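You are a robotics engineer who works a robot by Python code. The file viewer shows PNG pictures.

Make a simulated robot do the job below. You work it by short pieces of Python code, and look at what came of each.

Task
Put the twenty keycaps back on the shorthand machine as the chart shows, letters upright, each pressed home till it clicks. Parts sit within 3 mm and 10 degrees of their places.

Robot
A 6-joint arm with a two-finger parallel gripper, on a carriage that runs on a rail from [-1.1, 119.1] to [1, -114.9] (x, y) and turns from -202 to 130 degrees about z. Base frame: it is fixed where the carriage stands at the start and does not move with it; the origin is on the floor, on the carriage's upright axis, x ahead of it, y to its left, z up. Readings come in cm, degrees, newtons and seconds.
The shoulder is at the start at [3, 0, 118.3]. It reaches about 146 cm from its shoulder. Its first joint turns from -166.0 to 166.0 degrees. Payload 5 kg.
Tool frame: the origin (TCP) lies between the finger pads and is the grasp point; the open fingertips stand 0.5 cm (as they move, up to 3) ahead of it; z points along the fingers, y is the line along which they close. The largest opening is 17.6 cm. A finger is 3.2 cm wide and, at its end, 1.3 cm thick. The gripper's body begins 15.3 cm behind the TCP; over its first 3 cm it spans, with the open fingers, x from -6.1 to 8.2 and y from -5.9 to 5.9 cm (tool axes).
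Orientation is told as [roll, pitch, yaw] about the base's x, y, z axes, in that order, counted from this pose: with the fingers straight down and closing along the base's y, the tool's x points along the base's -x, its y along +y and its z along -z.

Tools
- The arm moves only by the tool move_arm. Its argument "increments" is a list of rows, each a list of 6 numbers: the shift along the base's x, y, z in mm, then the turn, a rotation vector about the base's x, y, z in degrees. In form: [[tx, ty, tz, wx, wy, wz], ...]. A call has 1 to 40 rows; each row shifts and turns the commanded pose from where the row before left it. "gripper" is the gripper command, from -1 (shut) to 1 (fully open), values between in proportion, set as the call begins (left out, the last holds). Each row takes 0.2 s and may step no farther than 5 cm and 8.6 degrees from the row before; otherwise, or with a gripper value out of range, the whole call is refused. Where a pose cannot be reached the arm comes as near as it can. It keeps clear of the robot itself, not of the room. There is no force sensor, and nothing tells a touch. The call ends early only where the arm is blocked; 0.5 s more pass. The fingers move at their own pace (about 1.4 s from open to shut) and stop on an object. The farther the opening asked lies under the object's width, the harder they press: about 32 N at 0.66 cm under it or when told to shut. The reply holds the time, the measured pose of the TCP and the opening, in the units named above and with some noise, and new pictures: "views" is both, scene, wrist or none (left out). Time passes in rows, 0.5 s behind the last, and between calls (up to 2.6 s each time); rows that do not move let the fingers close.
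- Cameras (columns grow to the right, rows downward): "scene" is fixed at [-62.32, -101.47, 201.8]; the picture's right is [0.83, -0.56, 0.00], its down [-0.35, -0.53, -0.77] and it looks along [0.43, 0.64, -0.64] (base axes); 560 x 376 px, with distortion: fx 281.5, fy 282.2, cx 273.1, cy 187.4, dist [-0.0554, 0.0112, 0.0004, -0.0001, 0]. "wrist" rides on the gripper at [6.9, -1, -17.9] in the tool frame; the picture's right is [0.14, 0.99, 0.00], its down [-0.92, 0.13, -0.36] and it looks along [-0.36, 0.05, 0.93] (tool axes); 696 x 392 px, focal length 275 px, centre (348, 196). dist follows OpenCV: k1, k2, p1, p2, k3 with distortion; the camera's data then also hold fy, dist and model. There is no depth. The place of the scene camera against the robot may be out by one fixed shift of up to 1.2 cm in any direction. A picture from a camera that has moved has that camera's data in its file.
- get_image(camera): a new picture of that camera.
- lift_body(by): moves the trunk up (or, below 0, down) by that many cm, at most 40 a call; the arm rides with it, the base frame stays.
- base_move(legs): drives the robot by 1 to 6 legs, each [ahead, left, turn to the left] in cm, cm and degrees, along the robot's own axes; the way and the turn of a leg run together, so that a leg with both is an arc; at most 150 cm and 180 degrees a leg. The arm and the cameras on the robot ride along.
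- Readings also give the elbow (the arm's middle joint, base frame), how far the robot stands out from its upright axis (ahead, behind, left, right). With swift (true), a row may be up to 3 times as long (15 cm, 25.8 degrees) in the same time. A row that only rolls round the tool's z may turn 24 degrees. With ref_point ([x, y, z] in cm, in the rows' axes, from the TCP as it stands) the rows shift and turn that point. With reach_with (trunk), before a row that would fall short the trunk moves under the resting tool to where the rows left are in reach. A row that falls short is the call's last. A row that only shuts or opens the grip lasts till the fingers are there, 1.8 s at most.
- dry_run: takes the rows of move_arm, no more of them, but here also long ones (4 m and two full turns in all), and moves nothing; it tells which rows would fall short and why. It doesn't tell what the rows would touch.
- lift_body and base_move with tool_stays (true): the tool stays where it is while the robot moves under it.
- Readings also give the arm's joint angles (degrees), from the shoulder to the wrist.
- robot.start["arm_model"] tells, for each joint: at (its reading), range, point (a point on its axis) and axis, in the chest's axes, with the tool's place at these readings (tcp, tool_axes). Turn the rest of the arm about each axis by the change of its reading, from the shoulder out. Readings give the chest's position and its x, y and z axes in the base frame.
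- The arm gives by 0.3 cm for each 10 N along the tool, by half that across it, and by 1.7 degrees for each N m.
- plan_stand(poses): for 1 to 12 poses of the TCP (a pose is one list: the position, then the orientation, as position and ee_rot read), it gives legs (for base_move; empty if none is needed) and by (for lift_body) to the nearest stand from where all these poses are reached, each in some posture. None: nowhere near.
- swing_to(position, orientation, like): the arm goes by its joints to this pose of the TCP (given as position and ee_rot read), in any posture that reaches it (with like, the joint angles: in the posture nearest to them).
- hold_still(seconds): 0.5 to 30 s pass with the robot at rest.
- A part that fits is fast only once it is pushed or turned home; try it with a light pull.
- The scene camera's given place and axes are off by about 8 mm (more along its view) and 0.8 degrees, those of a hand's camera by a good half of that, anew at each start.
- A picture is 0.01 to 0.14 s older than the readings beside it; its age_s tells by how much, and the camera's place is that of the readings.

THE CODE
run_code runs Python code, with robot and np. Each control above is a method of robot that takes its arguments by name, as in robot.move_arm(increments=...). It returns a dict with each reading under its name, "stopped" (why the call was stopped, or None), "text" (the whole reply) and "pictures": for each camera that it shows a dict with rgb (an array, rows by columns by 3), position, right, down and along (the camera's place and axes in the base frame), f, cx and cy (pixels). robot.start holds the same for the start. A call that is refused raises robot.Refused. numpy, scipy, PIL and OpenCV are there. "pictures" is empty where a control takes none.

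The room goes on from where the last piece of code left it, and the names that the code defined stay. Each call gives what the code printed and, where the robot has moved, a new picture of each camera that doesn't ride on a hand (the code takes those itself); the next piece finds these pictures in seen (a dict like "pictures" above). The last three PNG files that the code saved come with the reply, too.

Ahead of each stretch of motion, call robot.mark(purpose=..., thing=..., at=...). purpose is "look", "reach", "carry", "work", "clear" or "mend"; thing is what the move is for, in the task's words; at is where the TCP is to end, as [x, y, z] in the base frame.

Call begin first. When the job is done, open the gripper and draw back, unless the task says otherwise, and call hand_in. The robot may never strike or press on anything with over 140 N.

Request:
begin()

```text
The code runs in /workdir/runs/start0.
clock: 0.0
position: [48.14, -65.77, 114.38]
ee_rot: [0.0, -0.1, 0.0]
width: 17.58
joint angles: [55.5, 32.3, 0.0, 92.3, 0.0, 55.4, -55.5]
elbow: [24.48, -31.55, 170.59]
trunk travel left (down, up): [-15.0, 20.0]
robot x, y, heading: [0.23, -0.06, -0.1]
stands out: [54.9, 24.7, 142.2, 138.0]
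chest position: [0.03, 0.01, 118.28]
chest axes: [[1.0, 0.0, 0.0], [0.0, 1.0, 0.0], [0.0, 0.0, 1.0]]
at 0 s; pictures: scene
```

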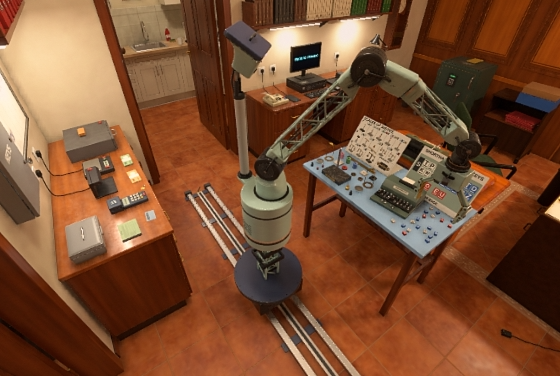

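```python
import numpy as np, cv2, os
from PIL import Image
print(os.getcwd())
for k,v in robot.start.items():
    if k!='pictures': print(k, v)
for k,p in robot.start['pictures'].items():
    print(k,{a:b for a,b in p.items() if a!='rgb'})
r=robot.get_image(camera='wrist')
print(r['text'])
p=r['pictures']['wrist']
print({a:b for a,b in p.items() if a!='rgb'})
Image.fromarray(p['rgb']).resize((1392,784),Image.LANCZOS).save('w0.png')
s=robot.start['pictures']['scene']['rgb']
Image.fromarray(s[100:280,290:510]).resize((1320,1080),Image.LANCZOS).save('s0.png')
```

```text
/workdir/runs/start0
stopped None
text clock: 0.0
position: [48.14, -65.77, 114.38]
ee_rot: [0.0, -0.1, 0.0]
width: 17.58
joint angles: [55.5, 32.3, 0.0, 92.3, 0.0, 55.4, -55.5]
elbow: [24.48, -31.55, 170.59]
trunk travel left (down, up): [-15.0, 20.0]
robot x, y, heading: [0.23, -0.06, -0.1]
stands out: [54.9, 24.7, 142.2, 138.0]
chest position: [0.03, 0.01, 118.28]
chest axes: [[1.0, 0.0, 0.0], [0.0, 1.0, 0.0], [0.0, 0.0, 1.0]]
clock 0.0
position [48.14, -65.77, 114.38]
ee_rot [0.0, -0.1, 0.0]
width 17.58
joint angles [55.5, 32.3, 0.0, 92.3, 0.0, 55.4, -55.5]
elbow [24.48, -31.55, 170.59]
trunk travel left (down, up) [-15.0, 20.0]
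robot x, y, heading [0.23, -0.06, -0.1]
stands out [54.9, 24.7, 142.2, 138.0]
chest position [0.03, 0.01, 118.28]
chest axes [[1.0, 0.0, 0.0], [0.0, 1.0, 0.0], [0.0, 0.0, 1.0]]
arm_model {'at': [55.53, 32.25, 0.0, 92.31, -0.01, 55.43, -55.52], 'range': [[-164.0, 164.0], [-84.0, 118.0], [0.0, 0.0], [2.0, 147.0], [-164.0, 164.0], [-115.0, 115.0], [-172.0, 172.0]], 'point': [[3.0, 0.0, -17.8], [3.0, 0.0, 0.0], [8.89, -8.58, 16.48], [24.78, -31.72, 52.53], [33.24, -44.04, 47.7], [48.15, -65.76, 29.55], [48.15, -65.76, 22.55]], 'axis': [[0.0, 0.0, -1.0], [0.8244, 0.566, 0.0], [0.0, 0.0, 0.0], [0.8244, 0.566, 0.0], [0.4661, -0.6789, -0.5673], [0.8244, 0.566, -0.0001], [0.0, -0.0001, -1.0]], 'slides': [False, False, False, False, False, False, False], 'tcp': [48.15, -65.76, -3.75], 'tool_axes': [[-1.0, 0.0, 0.0], [0.0, 1.0, -0.0001], [0.0, -0.0001, -1.0]]}
scene {'position': array([ -62.32, -101.47,  201.8 ]), 'right': array([ 0.8302, -0.5575,  0.    ]), 'down': array([-0.3549, -0.5285, -0.7712]), 'along': array([ 0.43  ,  0.6402, -0.6366]), 'f': 281.5, 'cx': 273.1, 'cy': 187.4, 'fy': 282.2, 'dist': array([-0.0554,  0.0112,  0.0004, -0.0001,  0.    ]), 'model': 'radial', 'age_s': 0.107}
wrist {'position': array([ 41.36, -66.63, 132.46]), 'right': array([-0.1378,  0.9905,  0.001 ]), 'down': array([0.9228, 0.128 , 0.3635]), 'along': array([ 0.3598,  0.051 , -0.9316]), 'f': 275.1, 'cx': 348.0, 'cy': 196.0, 'age_s': 0.038}
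taken
{'position': array([ 41.36, -66.63, 132.46]), 'right': array([-0.1378,  0.9905,  0.001 ]), 'down': array([0.9228, 0.128 , 0.3635]), 'along': array([ 0.3598,  0.051 , -0.9316]), 'f': 275.1, 'cx': 348.0, 'cy': 196.0, 'age_s': 0.038}
at 0 s; pictures: w0.png, s0.png
```

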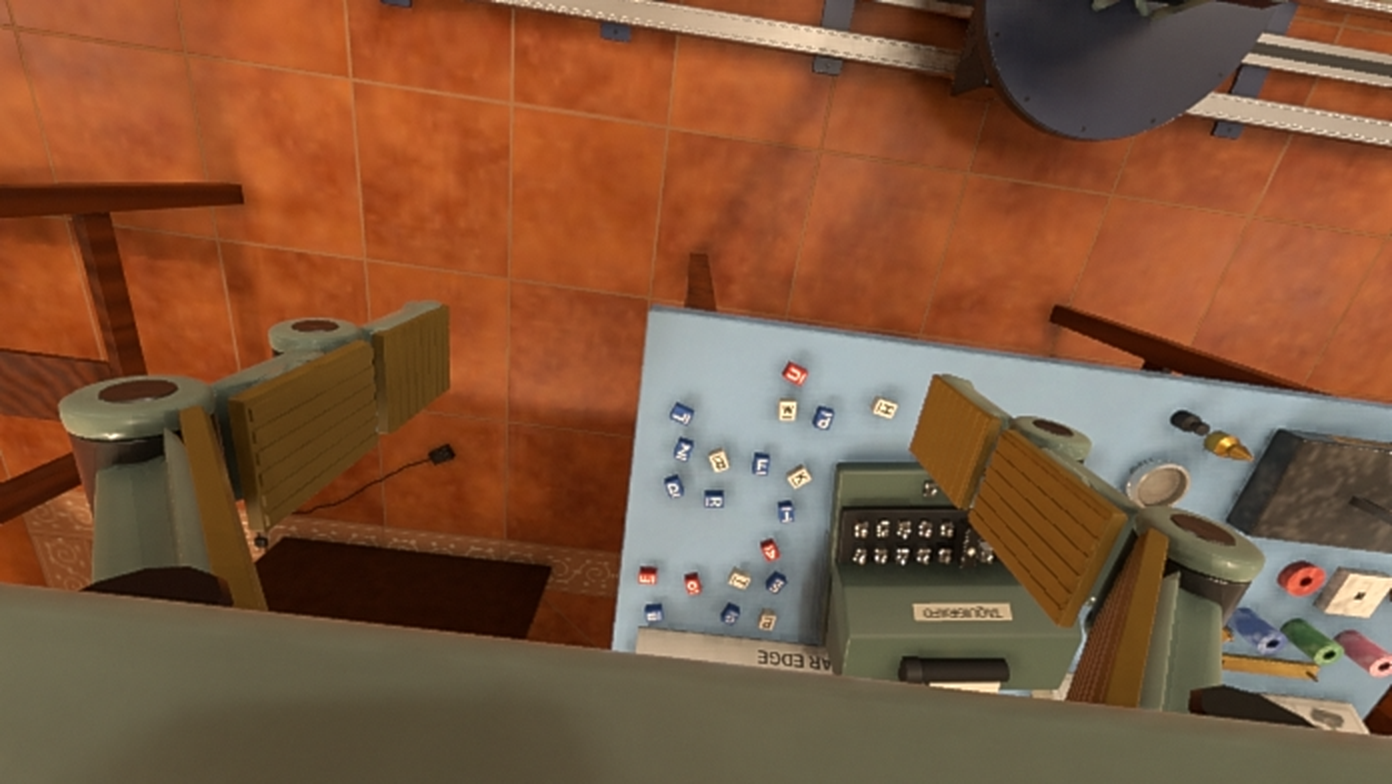

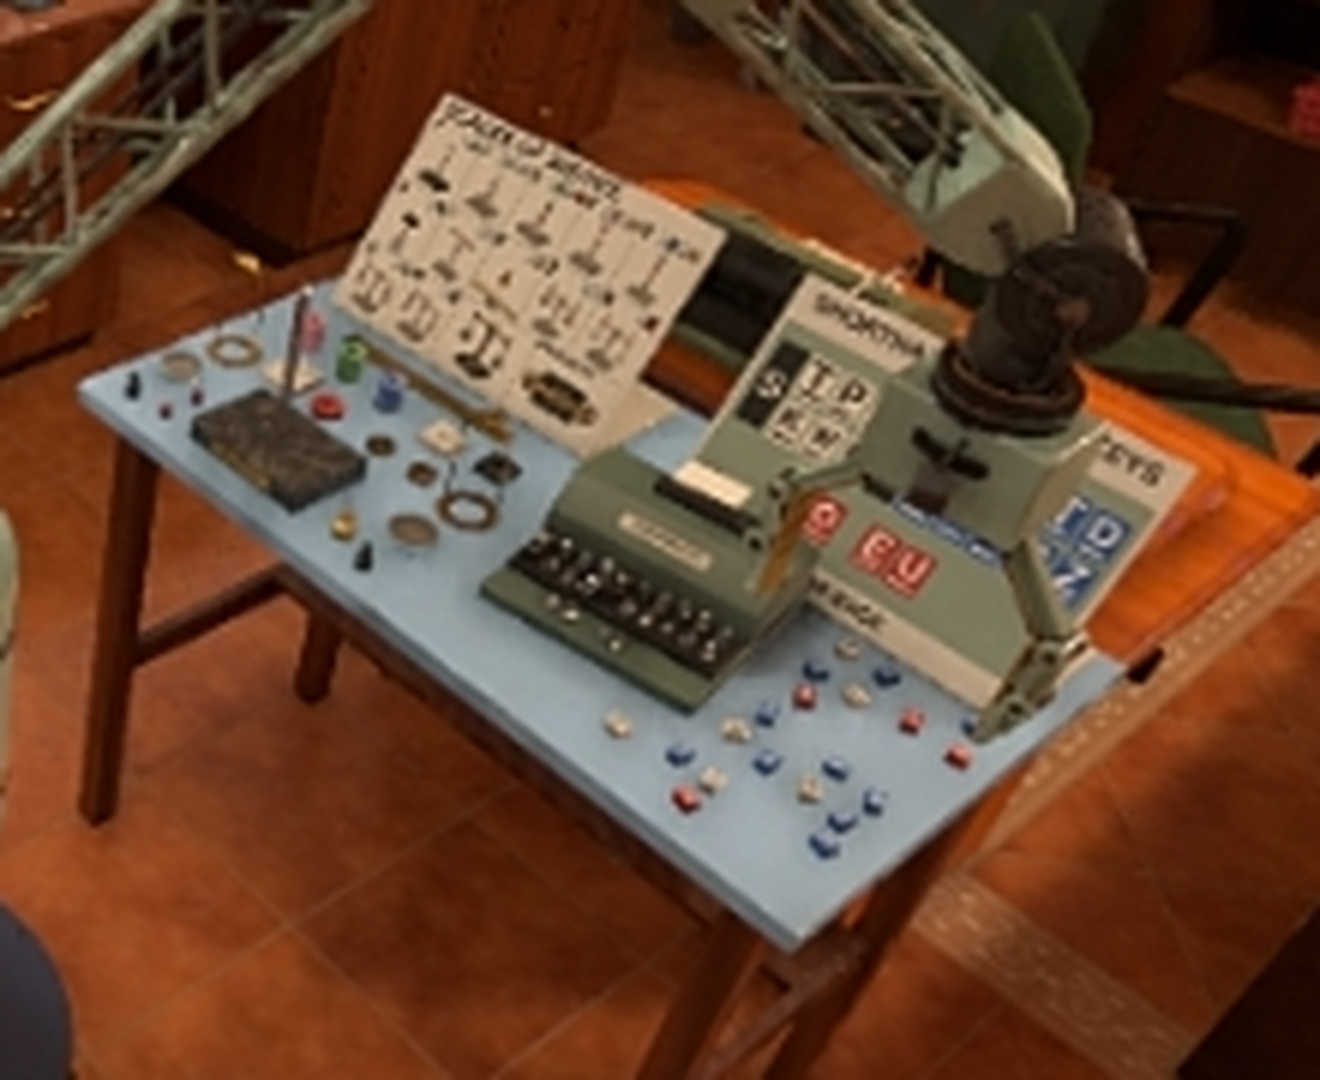

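```python
import pickle, time
def ray(p,u,v):
    if 'dist' in p:
        K=np.array([[p['f'],0,p['cx']],[0,p.get('fy',p['f']),p['cy']],[0,0,1]])
        x,y=cv2.undistortPoints(np.array([[[u,v]]],float),K,np.array(p['dist']))[0,0]
    else:
        x,y=(u-p['cx'])/p['f'],(v-p['cy'])/p['f']
    d=x*np.array(p['right'])+y*np.array(p['down'])+np.array(p['along'])
    return np.array(p['position'],float),d/np.linalg.norm(d)
def onz(p,u,v,z):
    o,d=ray(p,u,v); return o+d*(z-o[2])/d[2]
def tri(obs):
    A=np.zeros((3,3));b=np.zeros(3);rs=[]
    for p,u,v in obs:
        o,d=ray(p,u,v);M=np.eye(3)-np.outer(d,d);A+=M;b+=M@o;rs.append((o,M))
    X=np.linalg.solve(A,b)
    return X,[round(float(np.linalg.norm(M@(X-o))),2) for o,M in rs]
def avgpic(cam,n=8):
    ps=[robot.get_image(camera=cam)['pictures'][cam] for i in range(n)]
    q=dict(ps[-1]); q['rgb']=np.mean([x['rgb'].astype(np.float32) for x in ps],0)
    for k in ['position','right','down','along']:
        q[k]=np.mean([x[k] for x in ps],0); print(k,np.std([x[k] for x in ps],0))
    return q
t=time.time()
W0=avgpic('wrist');S0=avgpic('scene')
print(time.time()-t)
def sc(u,v): return (u+.5)/6+290-.5,(v+.5)/6+100-.5
def wc(u,v): return (u+.5)/2-.5,(v+.5)/2-.5
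for n,a,b in [('corner',(790,945),(650,307)),('U',(686,797),(795,373)),('H',(618,722),(885,408)),('redE',(958,755),(648,574)),('O',(910,720),(693,583)),('A',(805,695),(769,549)),('mach',(690,705),(836,466))]:
    print(n,tri([(S0,*sc(*a)),(W0,*wc(*b))]))
def save(name,img,box=None,s=1,rot=False):
    a=np.clip(img,0,255).astype(np.uint8)
    if box: a=a[box[1]:box[3],box[0]:box[2]]
    if rot: a=a[::-1,::-1]
    Image.fromarray(a).resize((int(a.shape[1]*s),int(a.shape[0]*s)),Image.BICUBIC).save(name)
save('a.png',W0['rgb'],(300,160,560,360),5,True)
save('b.png',S0['rgb'],(390,135,500,230),10)
```

```text
position [7.10542736e-15 0.00000000e+00 0.00000000e+00]
right [0. 0. 0.]
down [1.11022302e-16 0.00000000e+00 5.55111512e-17]
along [5.55111512e-17 0.00000000e+00 2.22044605e-16]
position [0.00000000e+00 1.42108547e-14 2.84217094e-14]
right [2.22044605e-16 0.00000000e+00 0.00000000e+00]
down [0.00000000e+00 1.11022302e-16 1.11022302e-16]
along [5.55111512e-17 0.00000000e+00 0.00000000e+00]
12.013894319534302
corner (array([ 54.04145152, -70.01303266,  78.52120806]), [0.56, 0.56])
U (array([ 57.46476417, -55.17764168,  82.37603316]), [0.42, 0.42])
H (array([ 59.49763477, -45.73621322,  83.07496848]), [0.21, 0.21])
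redE (array([ 84.36861468, -66.85859829,  81.69165167]), [0.81, 0.81])
O (array([ 84.03674075, -61.6798463 ,  82.51637306]), [0.71, 0.71])
A (array([ 76.45530297, -54.44258368,  84.50711806]), [0.45, 0.45])
mach (array([ 65.63879302, -49.29478566,  84.63322075]), [0.04, 0.04])
at 0 s; pictures: a.png, b.png
```

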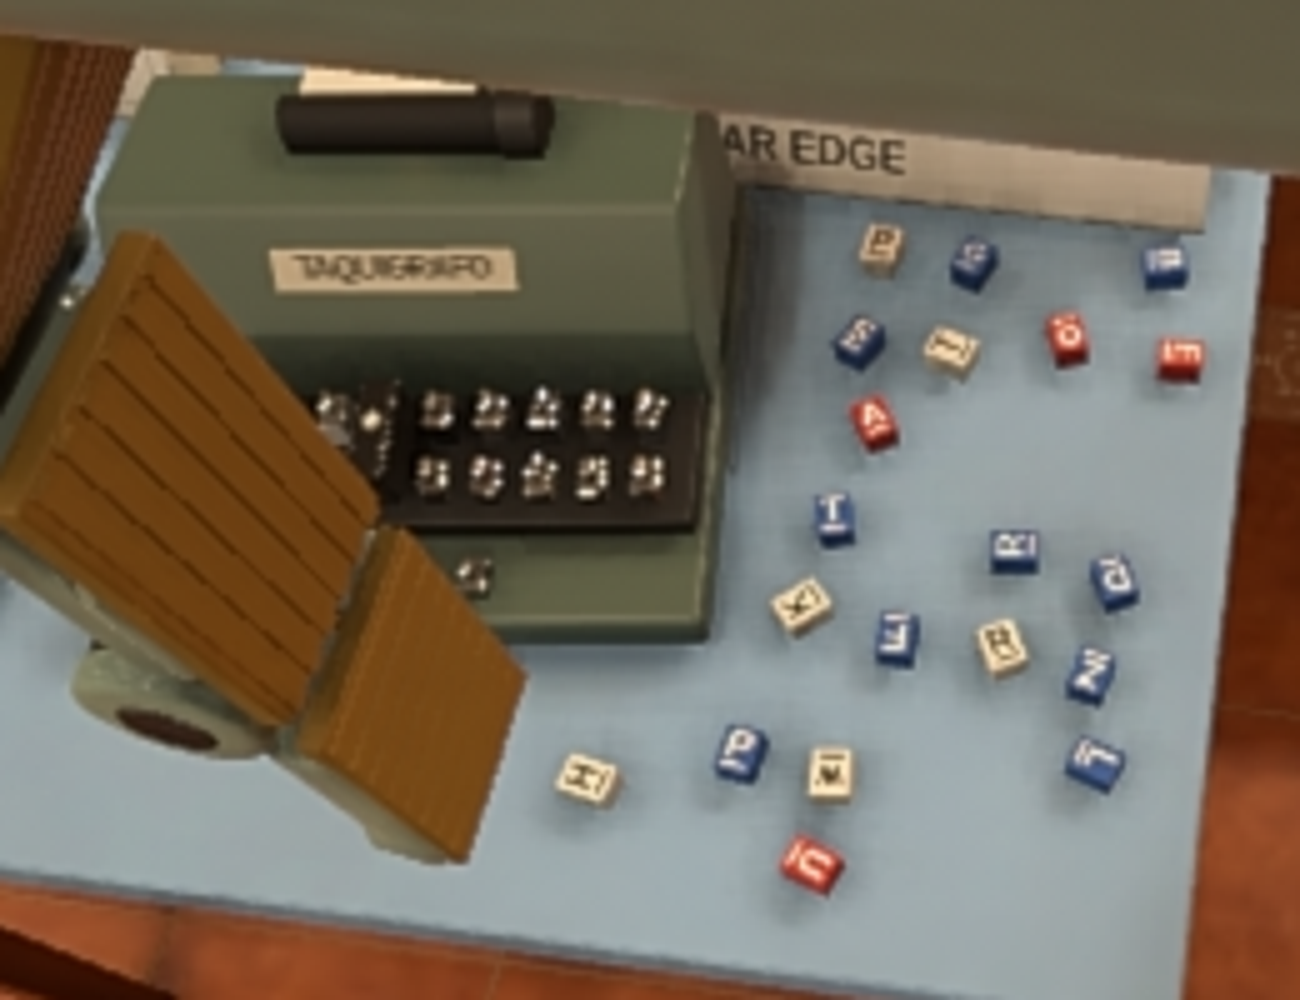

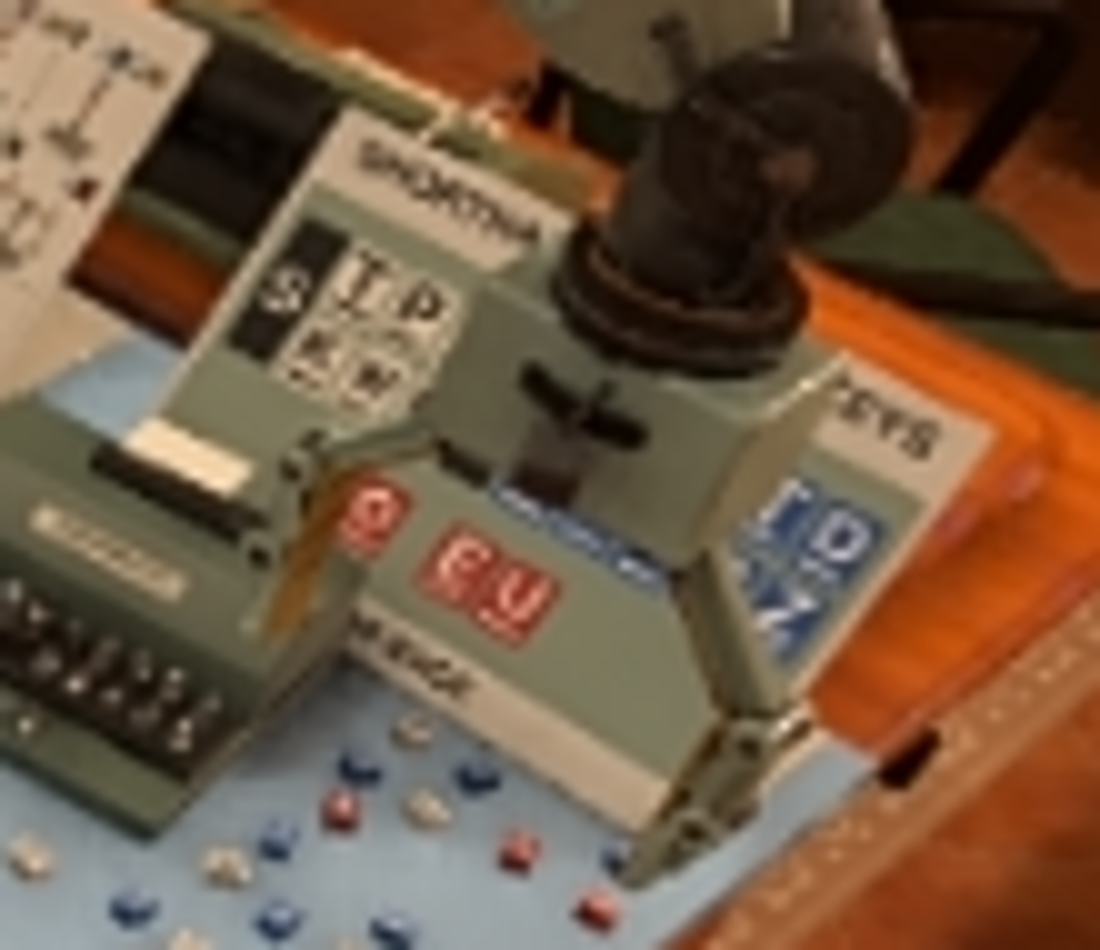

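```python
def ac(u,v): return 560-(u+.5)/5-.5, 360-(v+.5)/5-.5
caps0={'Pc':(882,243),'Gb':(975,258),'Bb':(1165,260),'Sb':(860,335),'Tc':(951,346),'O':(1068,332),'E':(1182,353),'A':(874,416),'Tb':(833,512),'Rb':(1015,546),'Db':(1114,576),'Kc':(801,601),'Fb':(898,633),'Rc':(1001,642),'Zb':(1092,671),'Pb':(741,749),'Wc':(831,770),'Lb':(1097,760),'Hc':(588,778),'U':(812,863)}
for k,uv in caps0.items(): print(k,onz(W0,*ac(*uv),82.5).round(1))
for uv in [(435,410),(650,408),(432,475),(646,474),(475,576),(330,408)]: print('stem',onz(W0,*ac(*uv),86).round(1))
for n,a,b in [('hoodTL',(590,457),None)]: pass
print('label L',tri([(S0,*sc(622,520)),(W0,*ac(272,270))]))
print('label R',tri([(S0,*sc(708,562)),(W0,*ac(516,268))]))
print('roller L',tri([(S0,*sc(660,487)),(W0,*ac(280,120))]))
print('chart BR',tri([(S0,*sc(1000,712)),(W0,*ac(1203,232))]))
print('stem D',tri([(S0,*sc(728,630)),(W0,*ac(650,408))]))
print('stem Z',tri([(S0,*sc(708,648)),(W0,*ac(646,474))]))
print('stem U',tri([(S0,*sc(615,642)),(W0,*ac(475,576))]))
```

```text
Pc [ 88.  -51.9  82.5]
Gb [ 87.7 -56.3  82.5]
Bb [ 88.8 -65.   82.5]
Sb [ 82.6 -51.9  82.5]
Tc [ 82.5 -56.   82.5]
O [ 84.  -61.1  82.5]
E [ 83.6 -66.4  82.5]
A [ 78.3 -53.3  82.5]
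Tb [ 73.2 -52.5  82.5]
Rb [ 72.6 -60.4  82.5]
Db [ 71.7 -64.8  82.5]
Kc [ 68.7 -52.   82.5]
Fb [ 67.8 -56.3  82.5]
Rc [ 68.  -60.6  82.5]
Zb [ 67.2 -64.4  82.5]
Pb [ 61.8 -51.   82.5]
Wc [ 61.4 -54.8  82.5]
Lb [ 63.3 -65.1  82.5]
Hc [ 59.7 -45.3  82.5]
U [ 57.5 -54.8  82.5]
stem [ 73.5 -36.3  86. ]
stem [ 74.9 -45.1  86. ]
stem [ 70.5 -37.2  86. ]
stem [ 71.7 -45.7  86. ]
stem [ 66.2 -40.3  86. ]
stem [ 73.1 -32.   86. ]
label L (array([ 75.71215184, -31.23024718,  90.92354313]), [0.13, 0.13])
label R (array([ 76.02362506, -41.24255918,  92.13816038]), [0.15, 0.15])
roller L (array([ 80.11354503, -31.71108877,  93.8551039 ]), [0.01, 0.01])
chart BR (array([ 89.29664409, -67.12042848,  84.81276351]), [0.83, 0.83])
stem D (array([ 72.11870019, -47.01181179,  89.72033448]), [0.2, 0.2])
stem Z (array([ 70.54626125, -46.59562824,  87.71025532]), [0.12, 0.12])
stem U (array([ 67.03709352, -39.26339124,  84.4178155 ]), [0.08, 0.08])
at 0 s; pictures: none, as the robot has not moved
```

```python
from scipy.spatial.transform import Rotation as Rot, Slerp
R0=np.diag([-1.,1,-1])
def Rof(rpy): return Rot.from_euler('xyz',rpy,degrees=True).as_matrix()@R0
CMD={'p':np.array([48.15,-65.76,114.45]),'R':Rof([0,0,0])}
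LOG=[]; PICS=[]
def rows_to(wps,vmax=4.0,wmax=8.0,nmin=2,ease=True):
    # wps: list of (pos,R); polyline sampled with eased speed
    P=[CMD['p']]+[np.array(w[0],float) for w in wps]; Rs=[CMD['R']]+[w[1] for w in wps]
    L=[max(np.linalg.norm(P[i+1]-P[i])/vmax,np.degrees(Rot.from_matrix(Rs[i+1]@Rs[i].T).magnitude())/wmax,1e-6) for i in range(len(wps))]
    S=np.r_[0,np.cumsum(L)]
    n=max(nmin,int(np.ceil(S[-1]))+(1 if ease and S[-1]>1.5 else 0))
    w=np.ones(n)
    if ease and n>=3: w[0]=w[-1]=0.5
    s=np.r_[0,np.cumsum(w)]/w.sum()*S[-1]; s[-1]=S[-1]
    sl=Slerp(S,Rot.from_matrix(np.array(Rs)))
    pp=np.array([np.interp(s,S,np.array(P)[:,k]) for k in range(3)]).T
    rr=sl(np.clip(s,0,S[-1]))
    rows=[list(np.r_[(pp[i+1]-pp[i])*10,(rr[i+1]*rr[i].inv()).as_rotvec(degrees=True)]) for i in range(n)]
    return [[float(x) for x in r] for r in rows]
def run(rows,grip=None,views='none',quiet=False):
    kw={} if grip is None else {'gripper':float(grip)}
    r=robot.move_arm(increments=rows,views=views,**kw)
    for q in rows:
        CMD['p']=CMD['p']+np.array(q[:3])/10; CMD['R']=Rot.from_rotvec(q[3:],degrees=True).as_matrix()@CMD['R']
    LOG.append({'cmd':CMD['p'].copy(),'R':CMD['R'].copy(),**{k:r[k] for k in r if k not in('pictures','text')}})
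    if not quiet or r['stopped']: print('t',r['clock'],'pos',r['position'],'cmd',CMD['p'].round(2),'rot',r['ee_rot'],'w',r['width'],'stop',r['stopped'])
    return r
def snap(tag,n=4):
    ps=[robot.get_image(camera='wrist') for i in range(n)]
    q=dict(ps[-1]['pictures']['wrist']); q['rgb']=np.mean([x['pictures']['wrist']['rgb'].astype(np.float32) for x in ps],0)
    q['tag']=tag; q['cmd']=CMD['p'].copy(); q['cmdR']=CMD['R'].copy(); q['read']={k:v for k,v in LOG[-1].items()} if LOG else None
    q['allpos']=[x['pictures']['wrist']['position'] for x in ps]
    PICS.append(q); return q
W0['tag']='start'; W0['cmd']=CMD['p'].copy(); W0['cmdR']=CMD['R'].copy(); PICS.append(W0)
robot.mark(purpose='look',thing='loose keycaps',at=[72,-57,100])
r=run(rows_to([([72,-57,100],Rof([0,0,4]))]))
print(r['text'])
W1=snap('A'); print(W1['allpos'])
save('a.png',W1['rgb'],None,2,True)
```

```text
t 2.3 pos [71.97, -56.89, 100.07] cmd [ 72. -57. 100.] rot [0.2, 0.3, 3.9] w 17.58 stop None
clock: 2.3
position: [71.97, -56.89, 100.07]
ee_rot: [0.2, 0.3, 3.9]
width: 17.58
joint angles: [39.5, 46.7, 0.0, 82.5, -0.2, 51.1, -43.2]
elbow: [41.86, -31.65, 159.89]
joints allow a turn about the tool's z of: [210.0, -130.0]
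trunk travel left (down, up): [-15.0, 20.0]
robot x, y, heading: [0.23, -0.06, -0.1]
stands out: [79.3, 24.7, 142.2, 138.0]
chest position: [0.02, 0.02, 118.28]
chest axes: [[1.0, -0.0001, 0.0001], [0.0001, 1.0, -0.0001], [-0.0001, 0.0001, 1.0]]
[array([ 65.21, -58.3 , 118.08]), array([ 65.21, -58.3 , 118.08]), array([ 65.21, -58.3 , 118.08]), array([ 65.21, -58.3 , 118.08])]
at 2 s; pictures: scene, a.png
```

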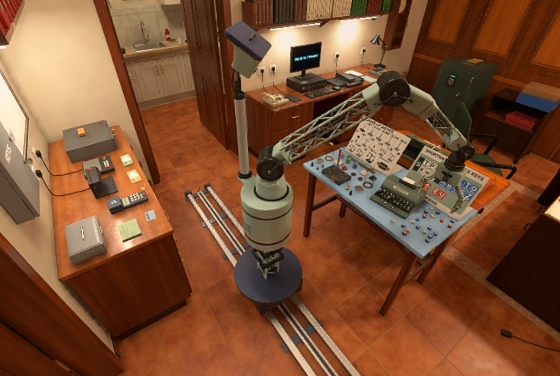

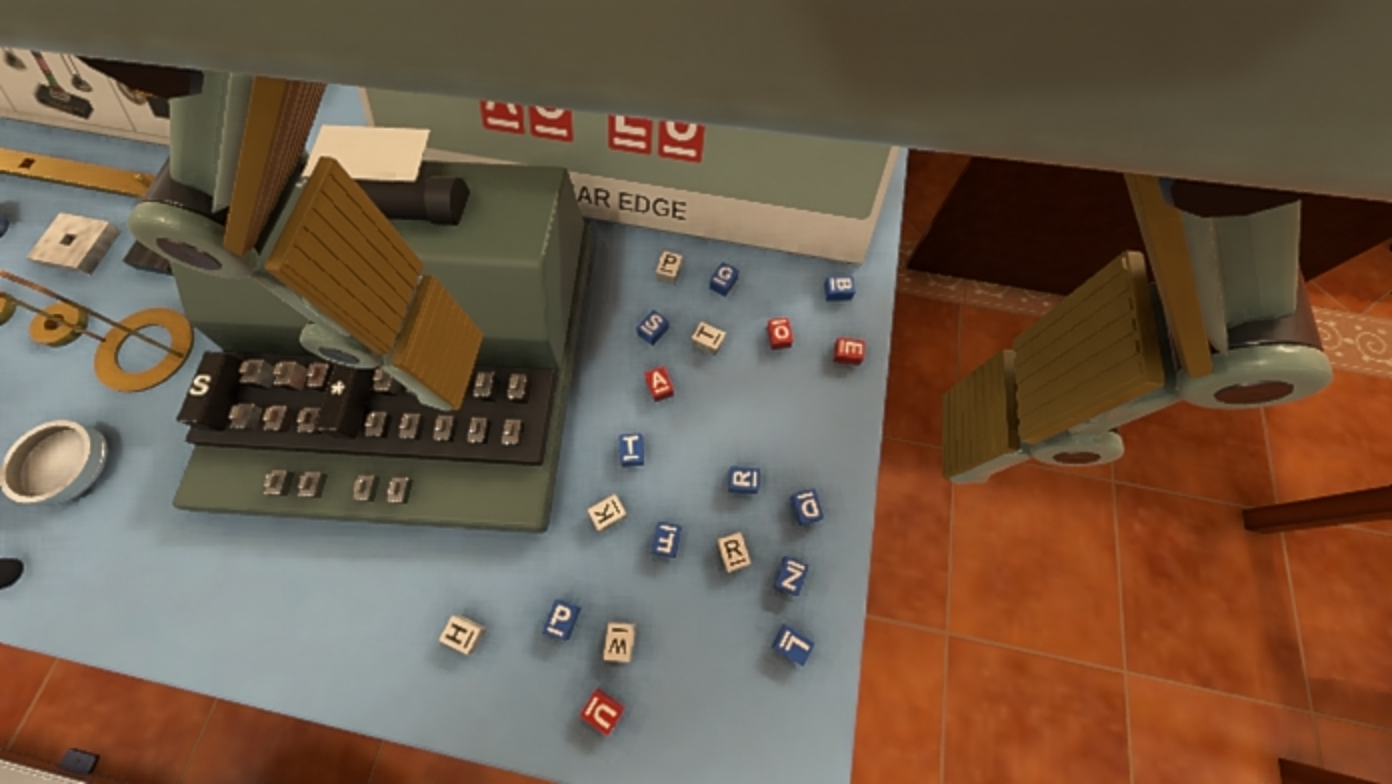

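```python
W1=snap('A2',10)
S1=avgpic('scene',8)
save('a.png',W1['rgb'],(255,20,490,275),5,True)
save('b.png',W1['rgb'],(410,115,610,235),7,True)
save('c.png',S1['rgb'],(390,135,500,230),10)
```

```text
position [0.00000000e+00 1.42108547e-14 2.84217094e-14]
right [2.22044605e-16 0.00000000e+00 0.00000000e+00]
down [0.00000000e+00 1.11022302e-16 1.11022302e-16]
along [5.55111512e-17 0.00000000e+00 0.00000000e+00]
at 2 s; pictures: a.png, b.png, c.png
```

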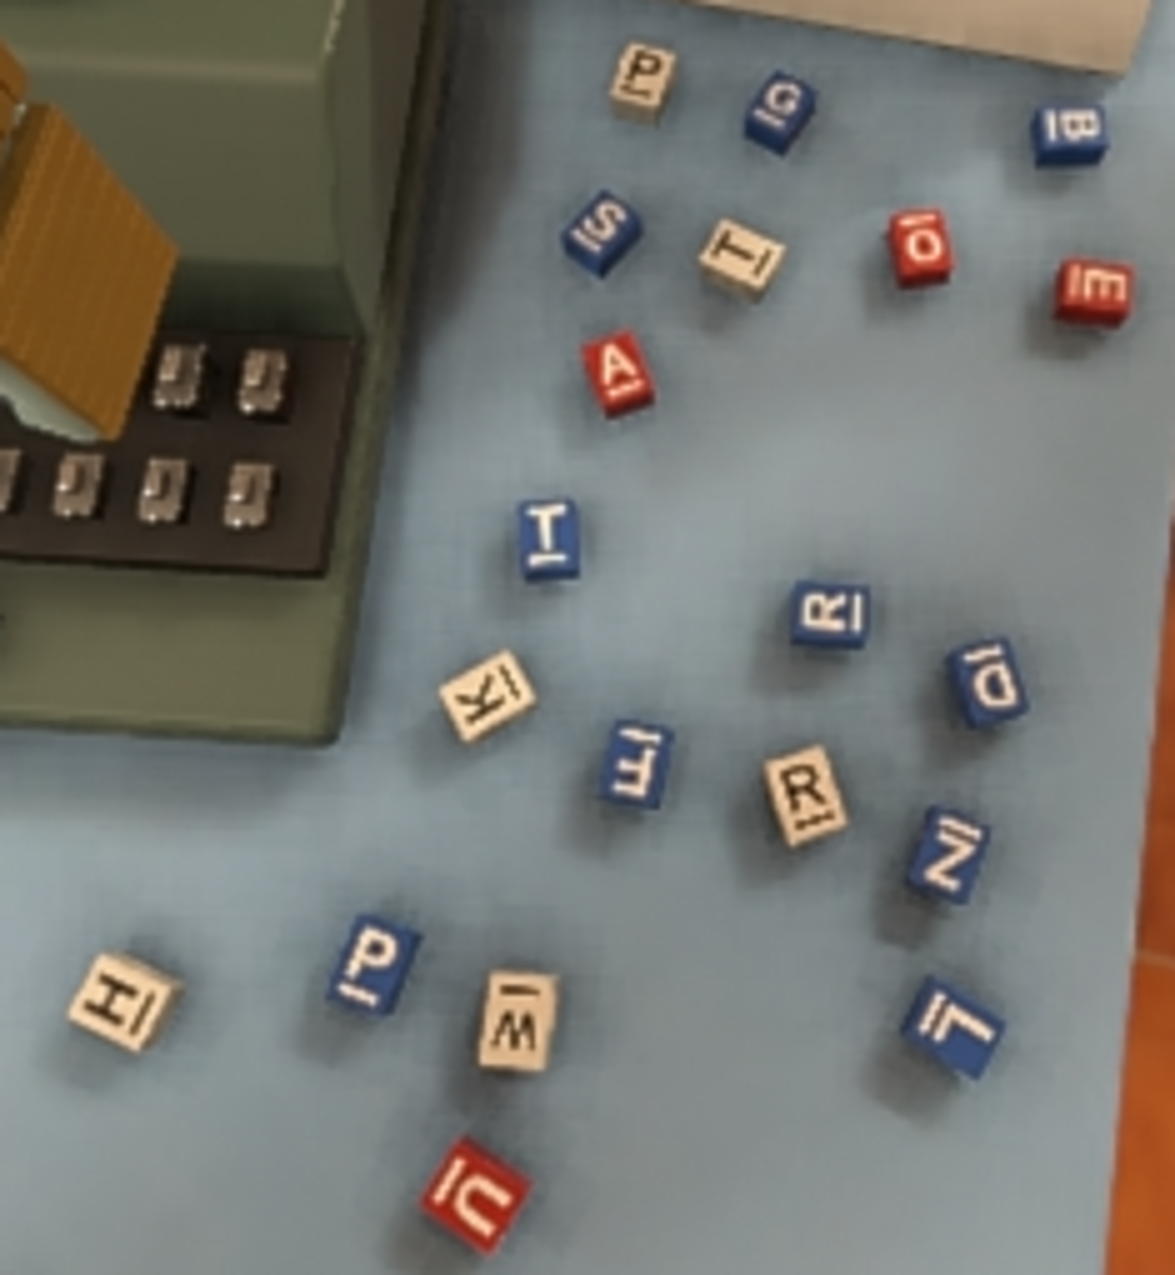

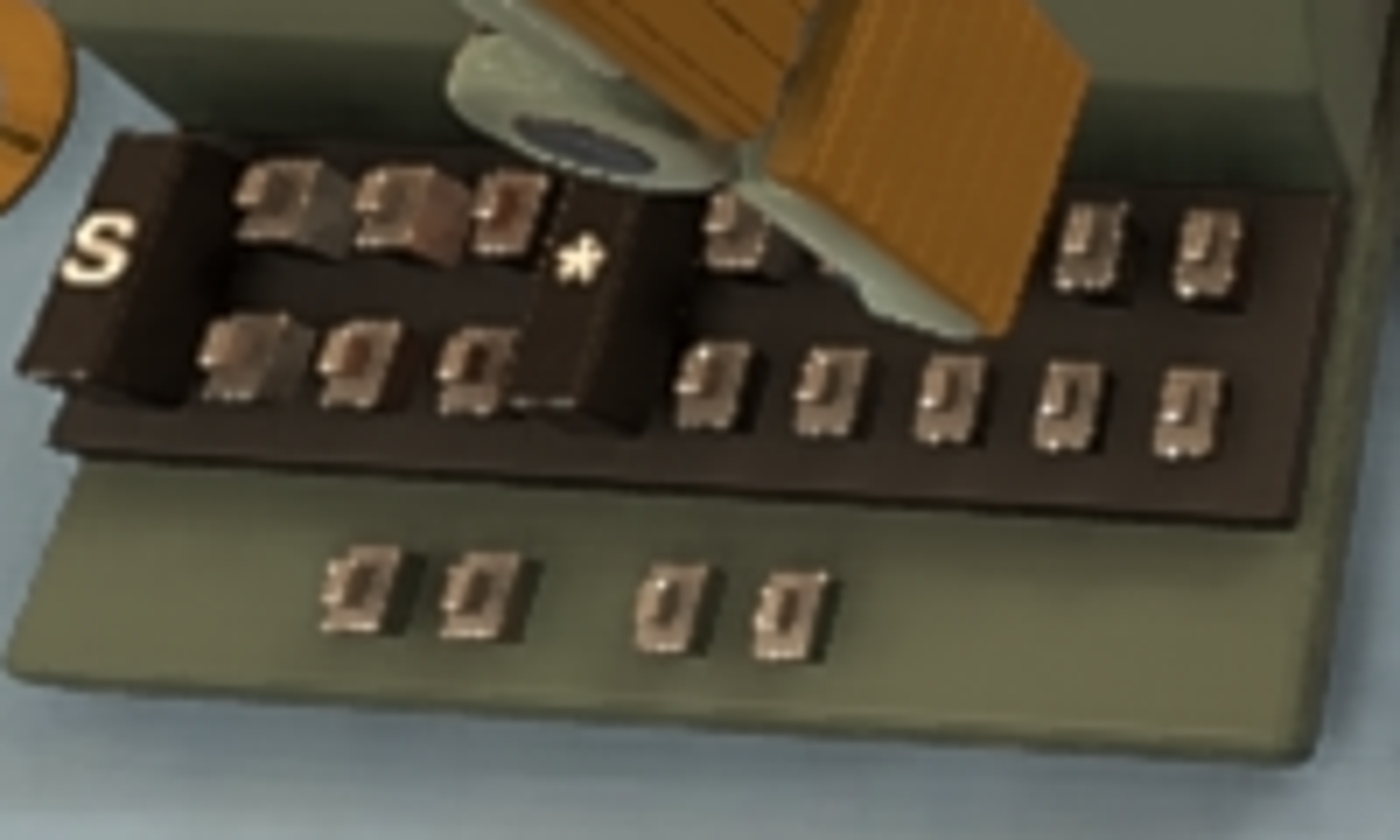

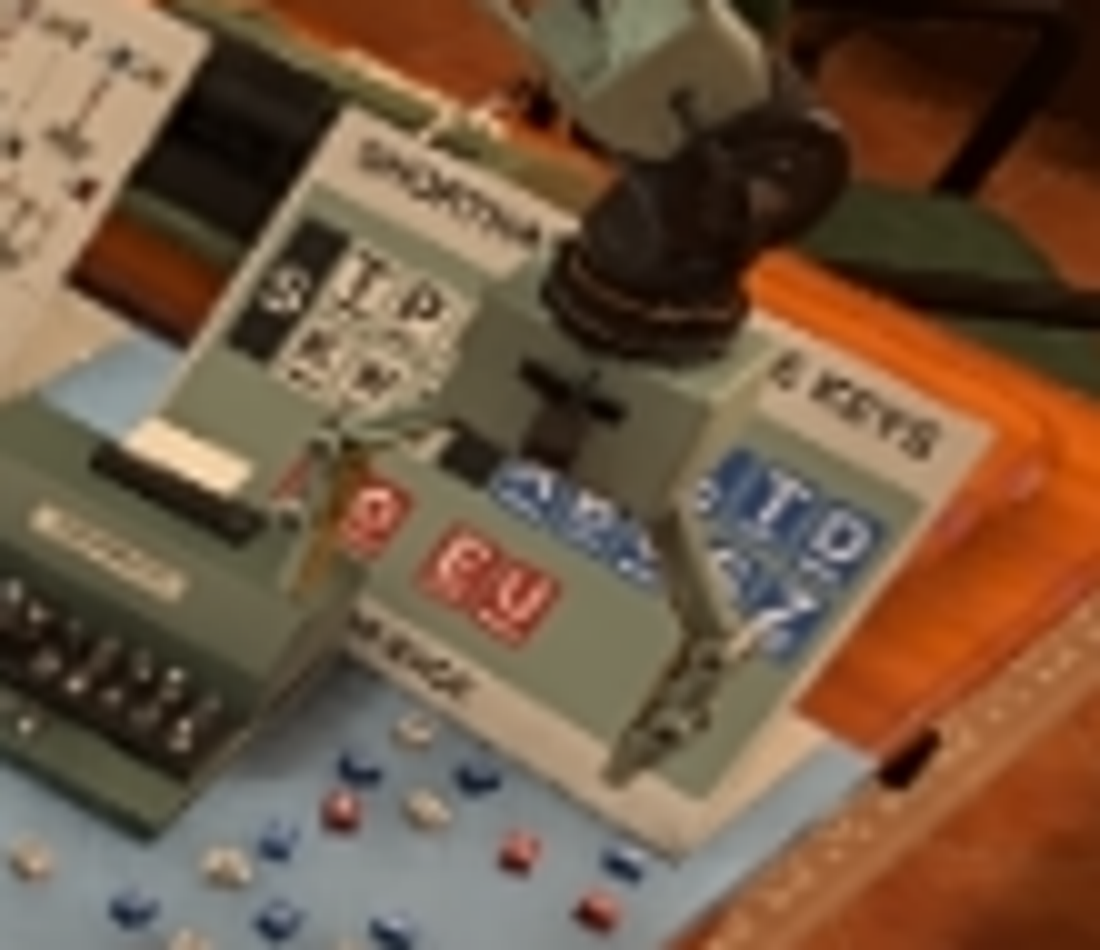

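```python
def c1(u,v): return 490-(u+.5)/5-.5, 275-(v+.5)/5-.5
def c2(u,v): return 610-(u+.5)/7-.5, 235-(v+.5)/7-.5
def c3(u,v): return 696-(u+.5)/2-.5, 392-(v+.5)/2-.5
caps1={'Pc':(643,73),'Gb':(778,104),'Bb':(1073,125),'Sb':(601,225),'Tc':(741,252),'O':(921,240),'E':(1097,285),'A':(619,370),'Tb':(547,534),'Rb':(832,611),'Db':(990,682),'Kc':(485,696),'Fb':(636,765),'Rc':(806,797),'Zb':(950,857),'Pb':(369,968),'Wc':(516,1022),'Lb':(957,1030),'Hc':(117,1005),'U':(475,1198)}
for k in caps0: print(k,tri([(W0,*ac(*caps0[k])),(W1,*c1(*caps1[k]))]))
for n,a,b in [('D',(650,408),(1205,250)),('Z',(646,474),(1185,412)),('R',(432,475),(712,385)),('U',(475,576),(788,612)),('*',(372,420),(580,260)),('plateFR',(697,527),(1297,522)),('baseFR',(706,638),(1308,757))]:
    print(n,tri([(W0,*ac(*a)),(W1,*c2(*b))]))
for n,a,b in [('hood top FR',(678,210),(547,250)),('hood top BR',(700,112),(566,170)),('hood low FR',(690,335),(547,340)),('chart BR',(1203,232),(863,262))]:
    print(n,tri([(W0,*ac(*a)),(W1,*c3(*b))]))
```

```text
Pc (array([ 89.65924614, -51.16853429,  80.61820801]), [0.15, 0.15])
Gb (array([ 89.82223733, -55.61642765,  80.04810265]), [0.21, 0.21])
Bb (array([ 90.85184598, -64.88423735,  80.18410476]), [0.11, 0.11])
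Sb (array([ 83.99604038, -51.16535895,  80.72840378]), [0.18, 0.18])
Tc (array([ 84.06598774, -55.48530969,  80.55610641]), [0.15, 0.15])
O (array([ 85.67417258, -60.78954857,  80.44522437]), [0.16, 0.16])
E (array([ 85.37129835, -66.25073111,  80.22137852]), [0.15, 0.15])
A (array([ 79.31286829, -52.80101321,  81.08840507]), [0.14, 0.14])
Tb (array([ 74.16131774, -51.92367587,  80.92673935]), [0.13, 0.13])
Rb (array([ 73.76198903, -60.07849046,  80.51078064]), [0.13, 0.13])
Db (array([ 72.69098861, -64.57184203,  80.73829809]), [0.15, 0.15])
Kc (array([ 69.48724481, -51.45715329,  81.08332534]), [0.16, 0.16])
Fb (array([ 68.60748636, -55.7843512 ,  80.8892718 ]), [0.18, 0.18])
Rc (array([ 68.70947089, -60.24488202,  81.00973481]), [0.14, 0.14])
Zb (array([ 68.05437337, -64.19260329,  80.61681388]), [0.17, 0.17])
Pb (array([ 62.43891725, -50.36172001,  80.90553588]), [0.18, 0.18])
Wc (array([ 62.00488573, -54.23840741,  80.92276847]), [0.16, 0.16])
Lb (array([ 64.05081287, -64.93376351,  80.57089073]), [0.15, 0.15])
Hc (array([ 60.34016193, -44.49124502,  80.91196686]), [0.16, 0.16])
U (array([ 58.07004261, -54.20376595,  80.57374009]), [0.16, 0.16])
D (array([ 75.71873482, -44.34034756,  84.83616211]), [0.17, 0.17])
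Z (array([ 72.75606859, -44.79542072,  84.39435273]), [0.16, 0.16])
R (array([ 71.4502889 , -36.11491152,  84.47696904]), [0.09, 0.09])
U (array([ 67.96399904, -38.19933463,  82.71886592]), [0.16, 0.16])
* (array([ 72.93465121, -33.65483568,  85.73860578]), [0.09, 0.09])
plateFR (array([ 71.51761498, -46.85375096,  82.73413796]), [0.15, 0.15])
baseFR (array([ 67.59227058, -47.60976421,  80.30699184]), [0.11, 0.11])
hood top FR (array([ 85.59517208, -43.48965678,  85.70085055]), [0.06, 0.06])
hood top BR (array([ 97.33867929, -40.22232255,  80.1821054 ]), [0.17, 0.17])
hood low FR (array([ 78.80916449, -45.67900773,  85.89593469]), [0.09, 0.09])
chart BR (array([ 94.00514224, -66.58648553,  79.07497849]), [0.04, 0.04])
at 2 s; pictures: none, as the robot has not moved
```

```python
robot.mark(purpose='look',thing='key stems of the shorthand machine',at=[72,-35.5,91])
r=run(rows_to([([72,-44,96.5],Rof([0,0,6])),([72,-35.5,91],Rof([0,0,8]))]))
W2=snap('B',10)
S2=avgpic('scene',8)
save('a.png',W2['rgb'],None,2,True)
save('b.png',W2['rgb'],(210,100,490,260),5,True)
save('c.png',S2['rgb'],(390,135,500,230),10)
```

```text
t 4.2 pos [71.98, -35.58, 91.07] cmd [ 72.  -35.5  91. ] rot [-0.3, 0.2, 7.9] w 17.58 stop None
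position [0.00000000e+00 1.42108547e-14 2.84217094e-14]
right [2.22044605e-16 0.00000000e+00 0.00000000e+00]
down [0.00000000e+00 1.11022302e-16 1.11022302e-16]
along [5.55111512e-17 0.00000000e+00 0.00000000e+00]
at 4 s; pictures: scene, a.png, b.png, c.png
```

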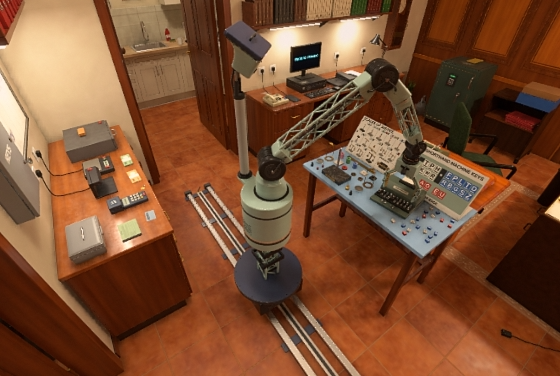

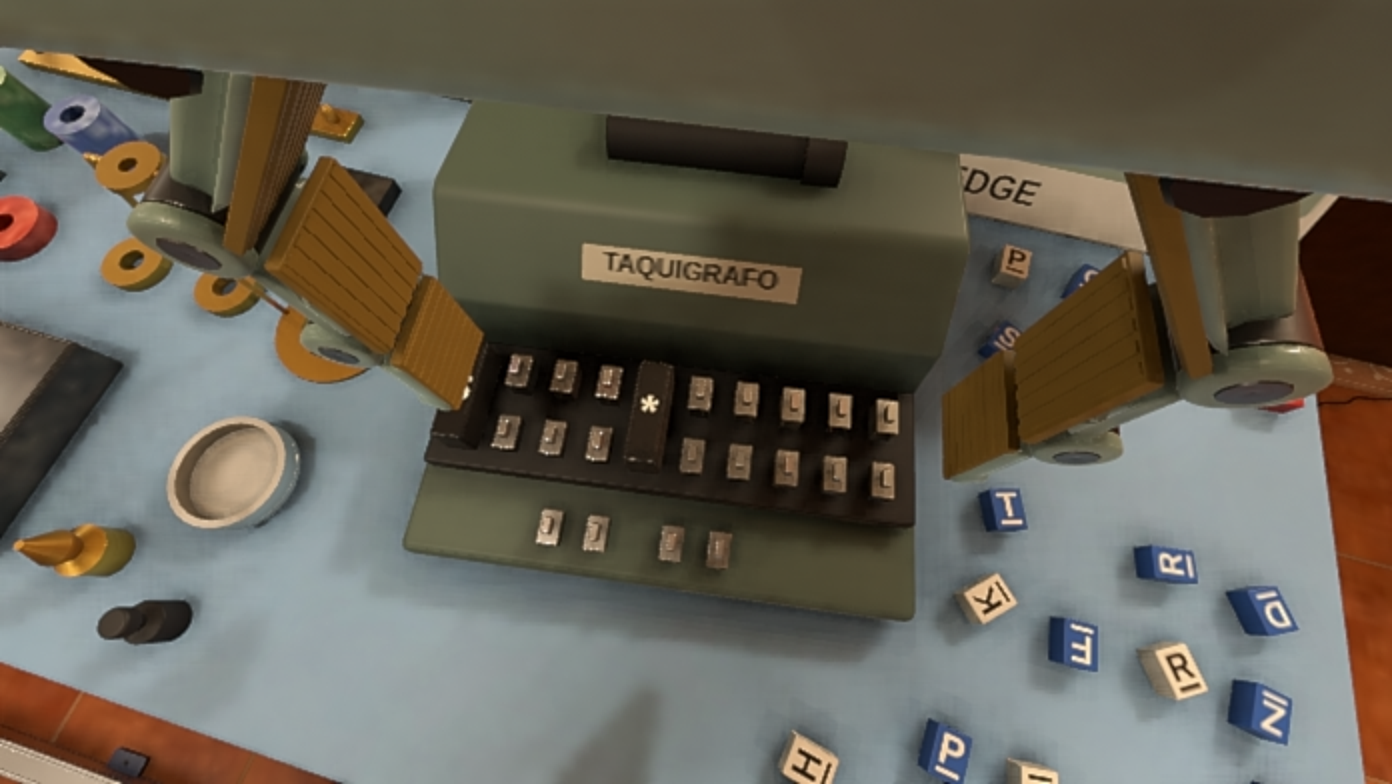

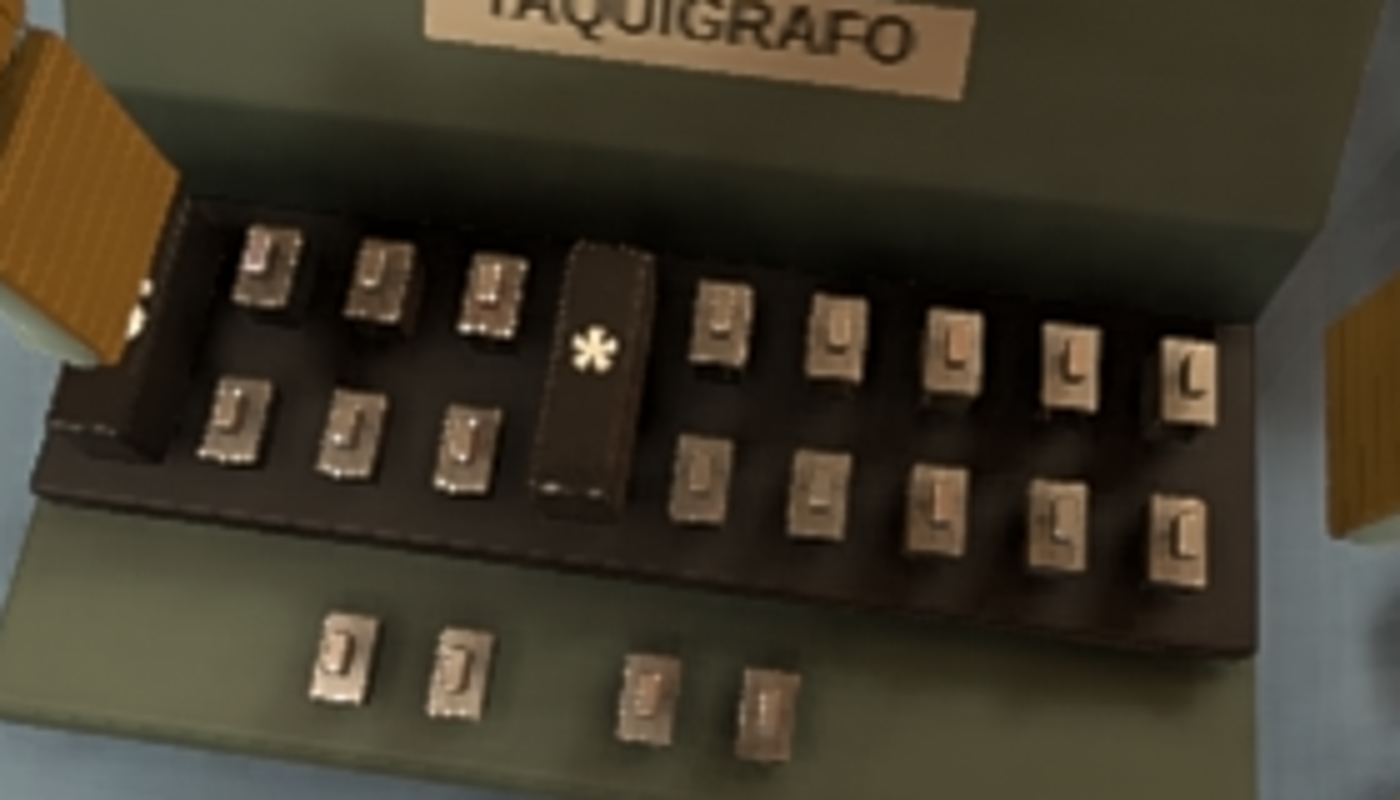

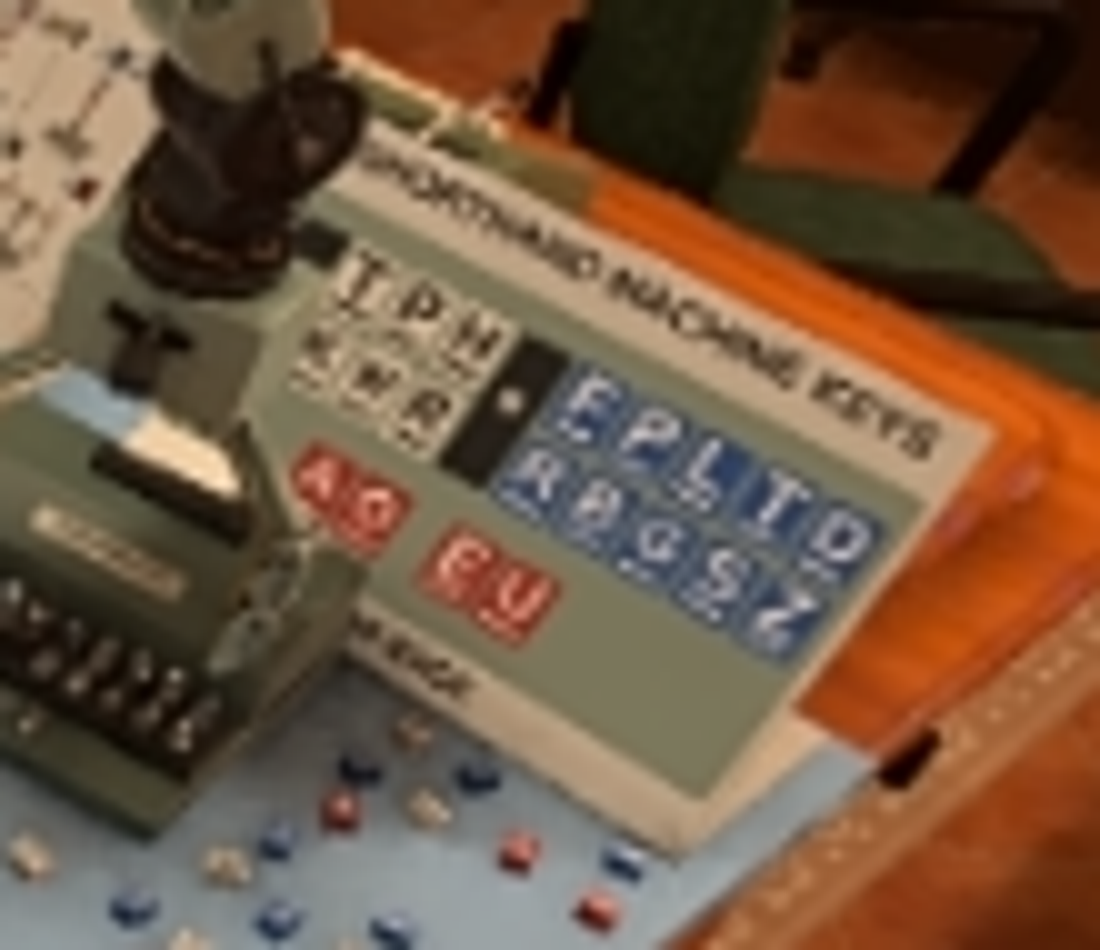

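```python
def camR(p): 
    M=np.array([p['right'],p['down'],p['along']]).T
    U,_,Vt=np.linalg.svd(M); return U@Vt
for p,lg in [(W0,robot.start),(W1,LOG[0]),(W2,LOG[1])]:
    Rr=Rof(lg['ee_rot'])
    print('vs read',(Rr.T@(p['position']-np.array(lg['position']))).round(3),Rot.from_matrix(Rr.T@camR(p)).as_rotvec(degrees=True).round(2))
    Rr=p['cmdR']
    print('vs cmd ',(Rr.T@(p['position']-p['cmd'])).round(3),Rot.from_matrix(Rr.T@camR(p)).as_rotvec(degrees=True).round(2), p['f'])
def proj(C,R,X,f=275.1,cx=348.,cy=196.):
    Y=(np.asarray(X)-C)@R
    return np.stack([f*Y[...,0]/Y[...,2]+cx,f*Y[...,1]/Y[...,2]+cy],-1)
def rect(img,C,R,ctr,half,res,yaw=0,f=275.1,cx=348.,cy=196.):
    # top view: up=+x(rot yaw), right=-y
    hx,hy=(half,half) if np.isscalar(half) else half
    a=np.arange(-hx,hx+1e-9,res)[::-1]; b=np.arange(-hy,hy+1e-9,res)[::-1]
    A,B=np.meshgrid(a,b,indexing='ij'); c,s=np.cos(np.radians(yaw)),np.sin(np.radians(yaw))
    X=np.stack([ctr[0]+c*A-s*B,ctr[1]+s*A+c*B,np.full_like(A,ctr[2])],-1)
    uv=proj(C,R,X,f,cx,cy).astype(np.float32)
    return cv2.remap(img.astype(np.float32),uv[...,0],uv[...,1],cv2.INTER_CUBIC)
ims=[rect(p['rgb'],p['position'],camR(p),[71.5,-34.5,84.3],(6,12),0.018,8) for p in (W1,W2)]
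save('a.png',np.vstack(ims))
ims=[rect(p['rgb'],p['position'],camR(p),[67,-56,80.7],(9,13),0.025,0) for p in (W1,W2)]
save('b.png',np.vstack(ims))
```

```text
vs read [  6.748  -0.86  -18.092] [-17.49 -15.12  81.08]
vs cmd  [  6.79  -0.87 -18.01] [-17.56 -15.21  81.07] 275.1
vs read [  6.934  -0.884 -17.977] [-17.45 -15.34  81.09]
vs cmd  [  6.864  -0.823 -18.08 ] [-17.39 -14.97  81.26] 275.1
vs read [  6.778  -0.838 -17.882] [-17.48 -15.19  81.1 ]
vs cmd  [  6.748  -0.809 -17.98 ] [-17.09 -15.25  81.17] 275.1
at 4 s; pictures: a.png, b.png
```

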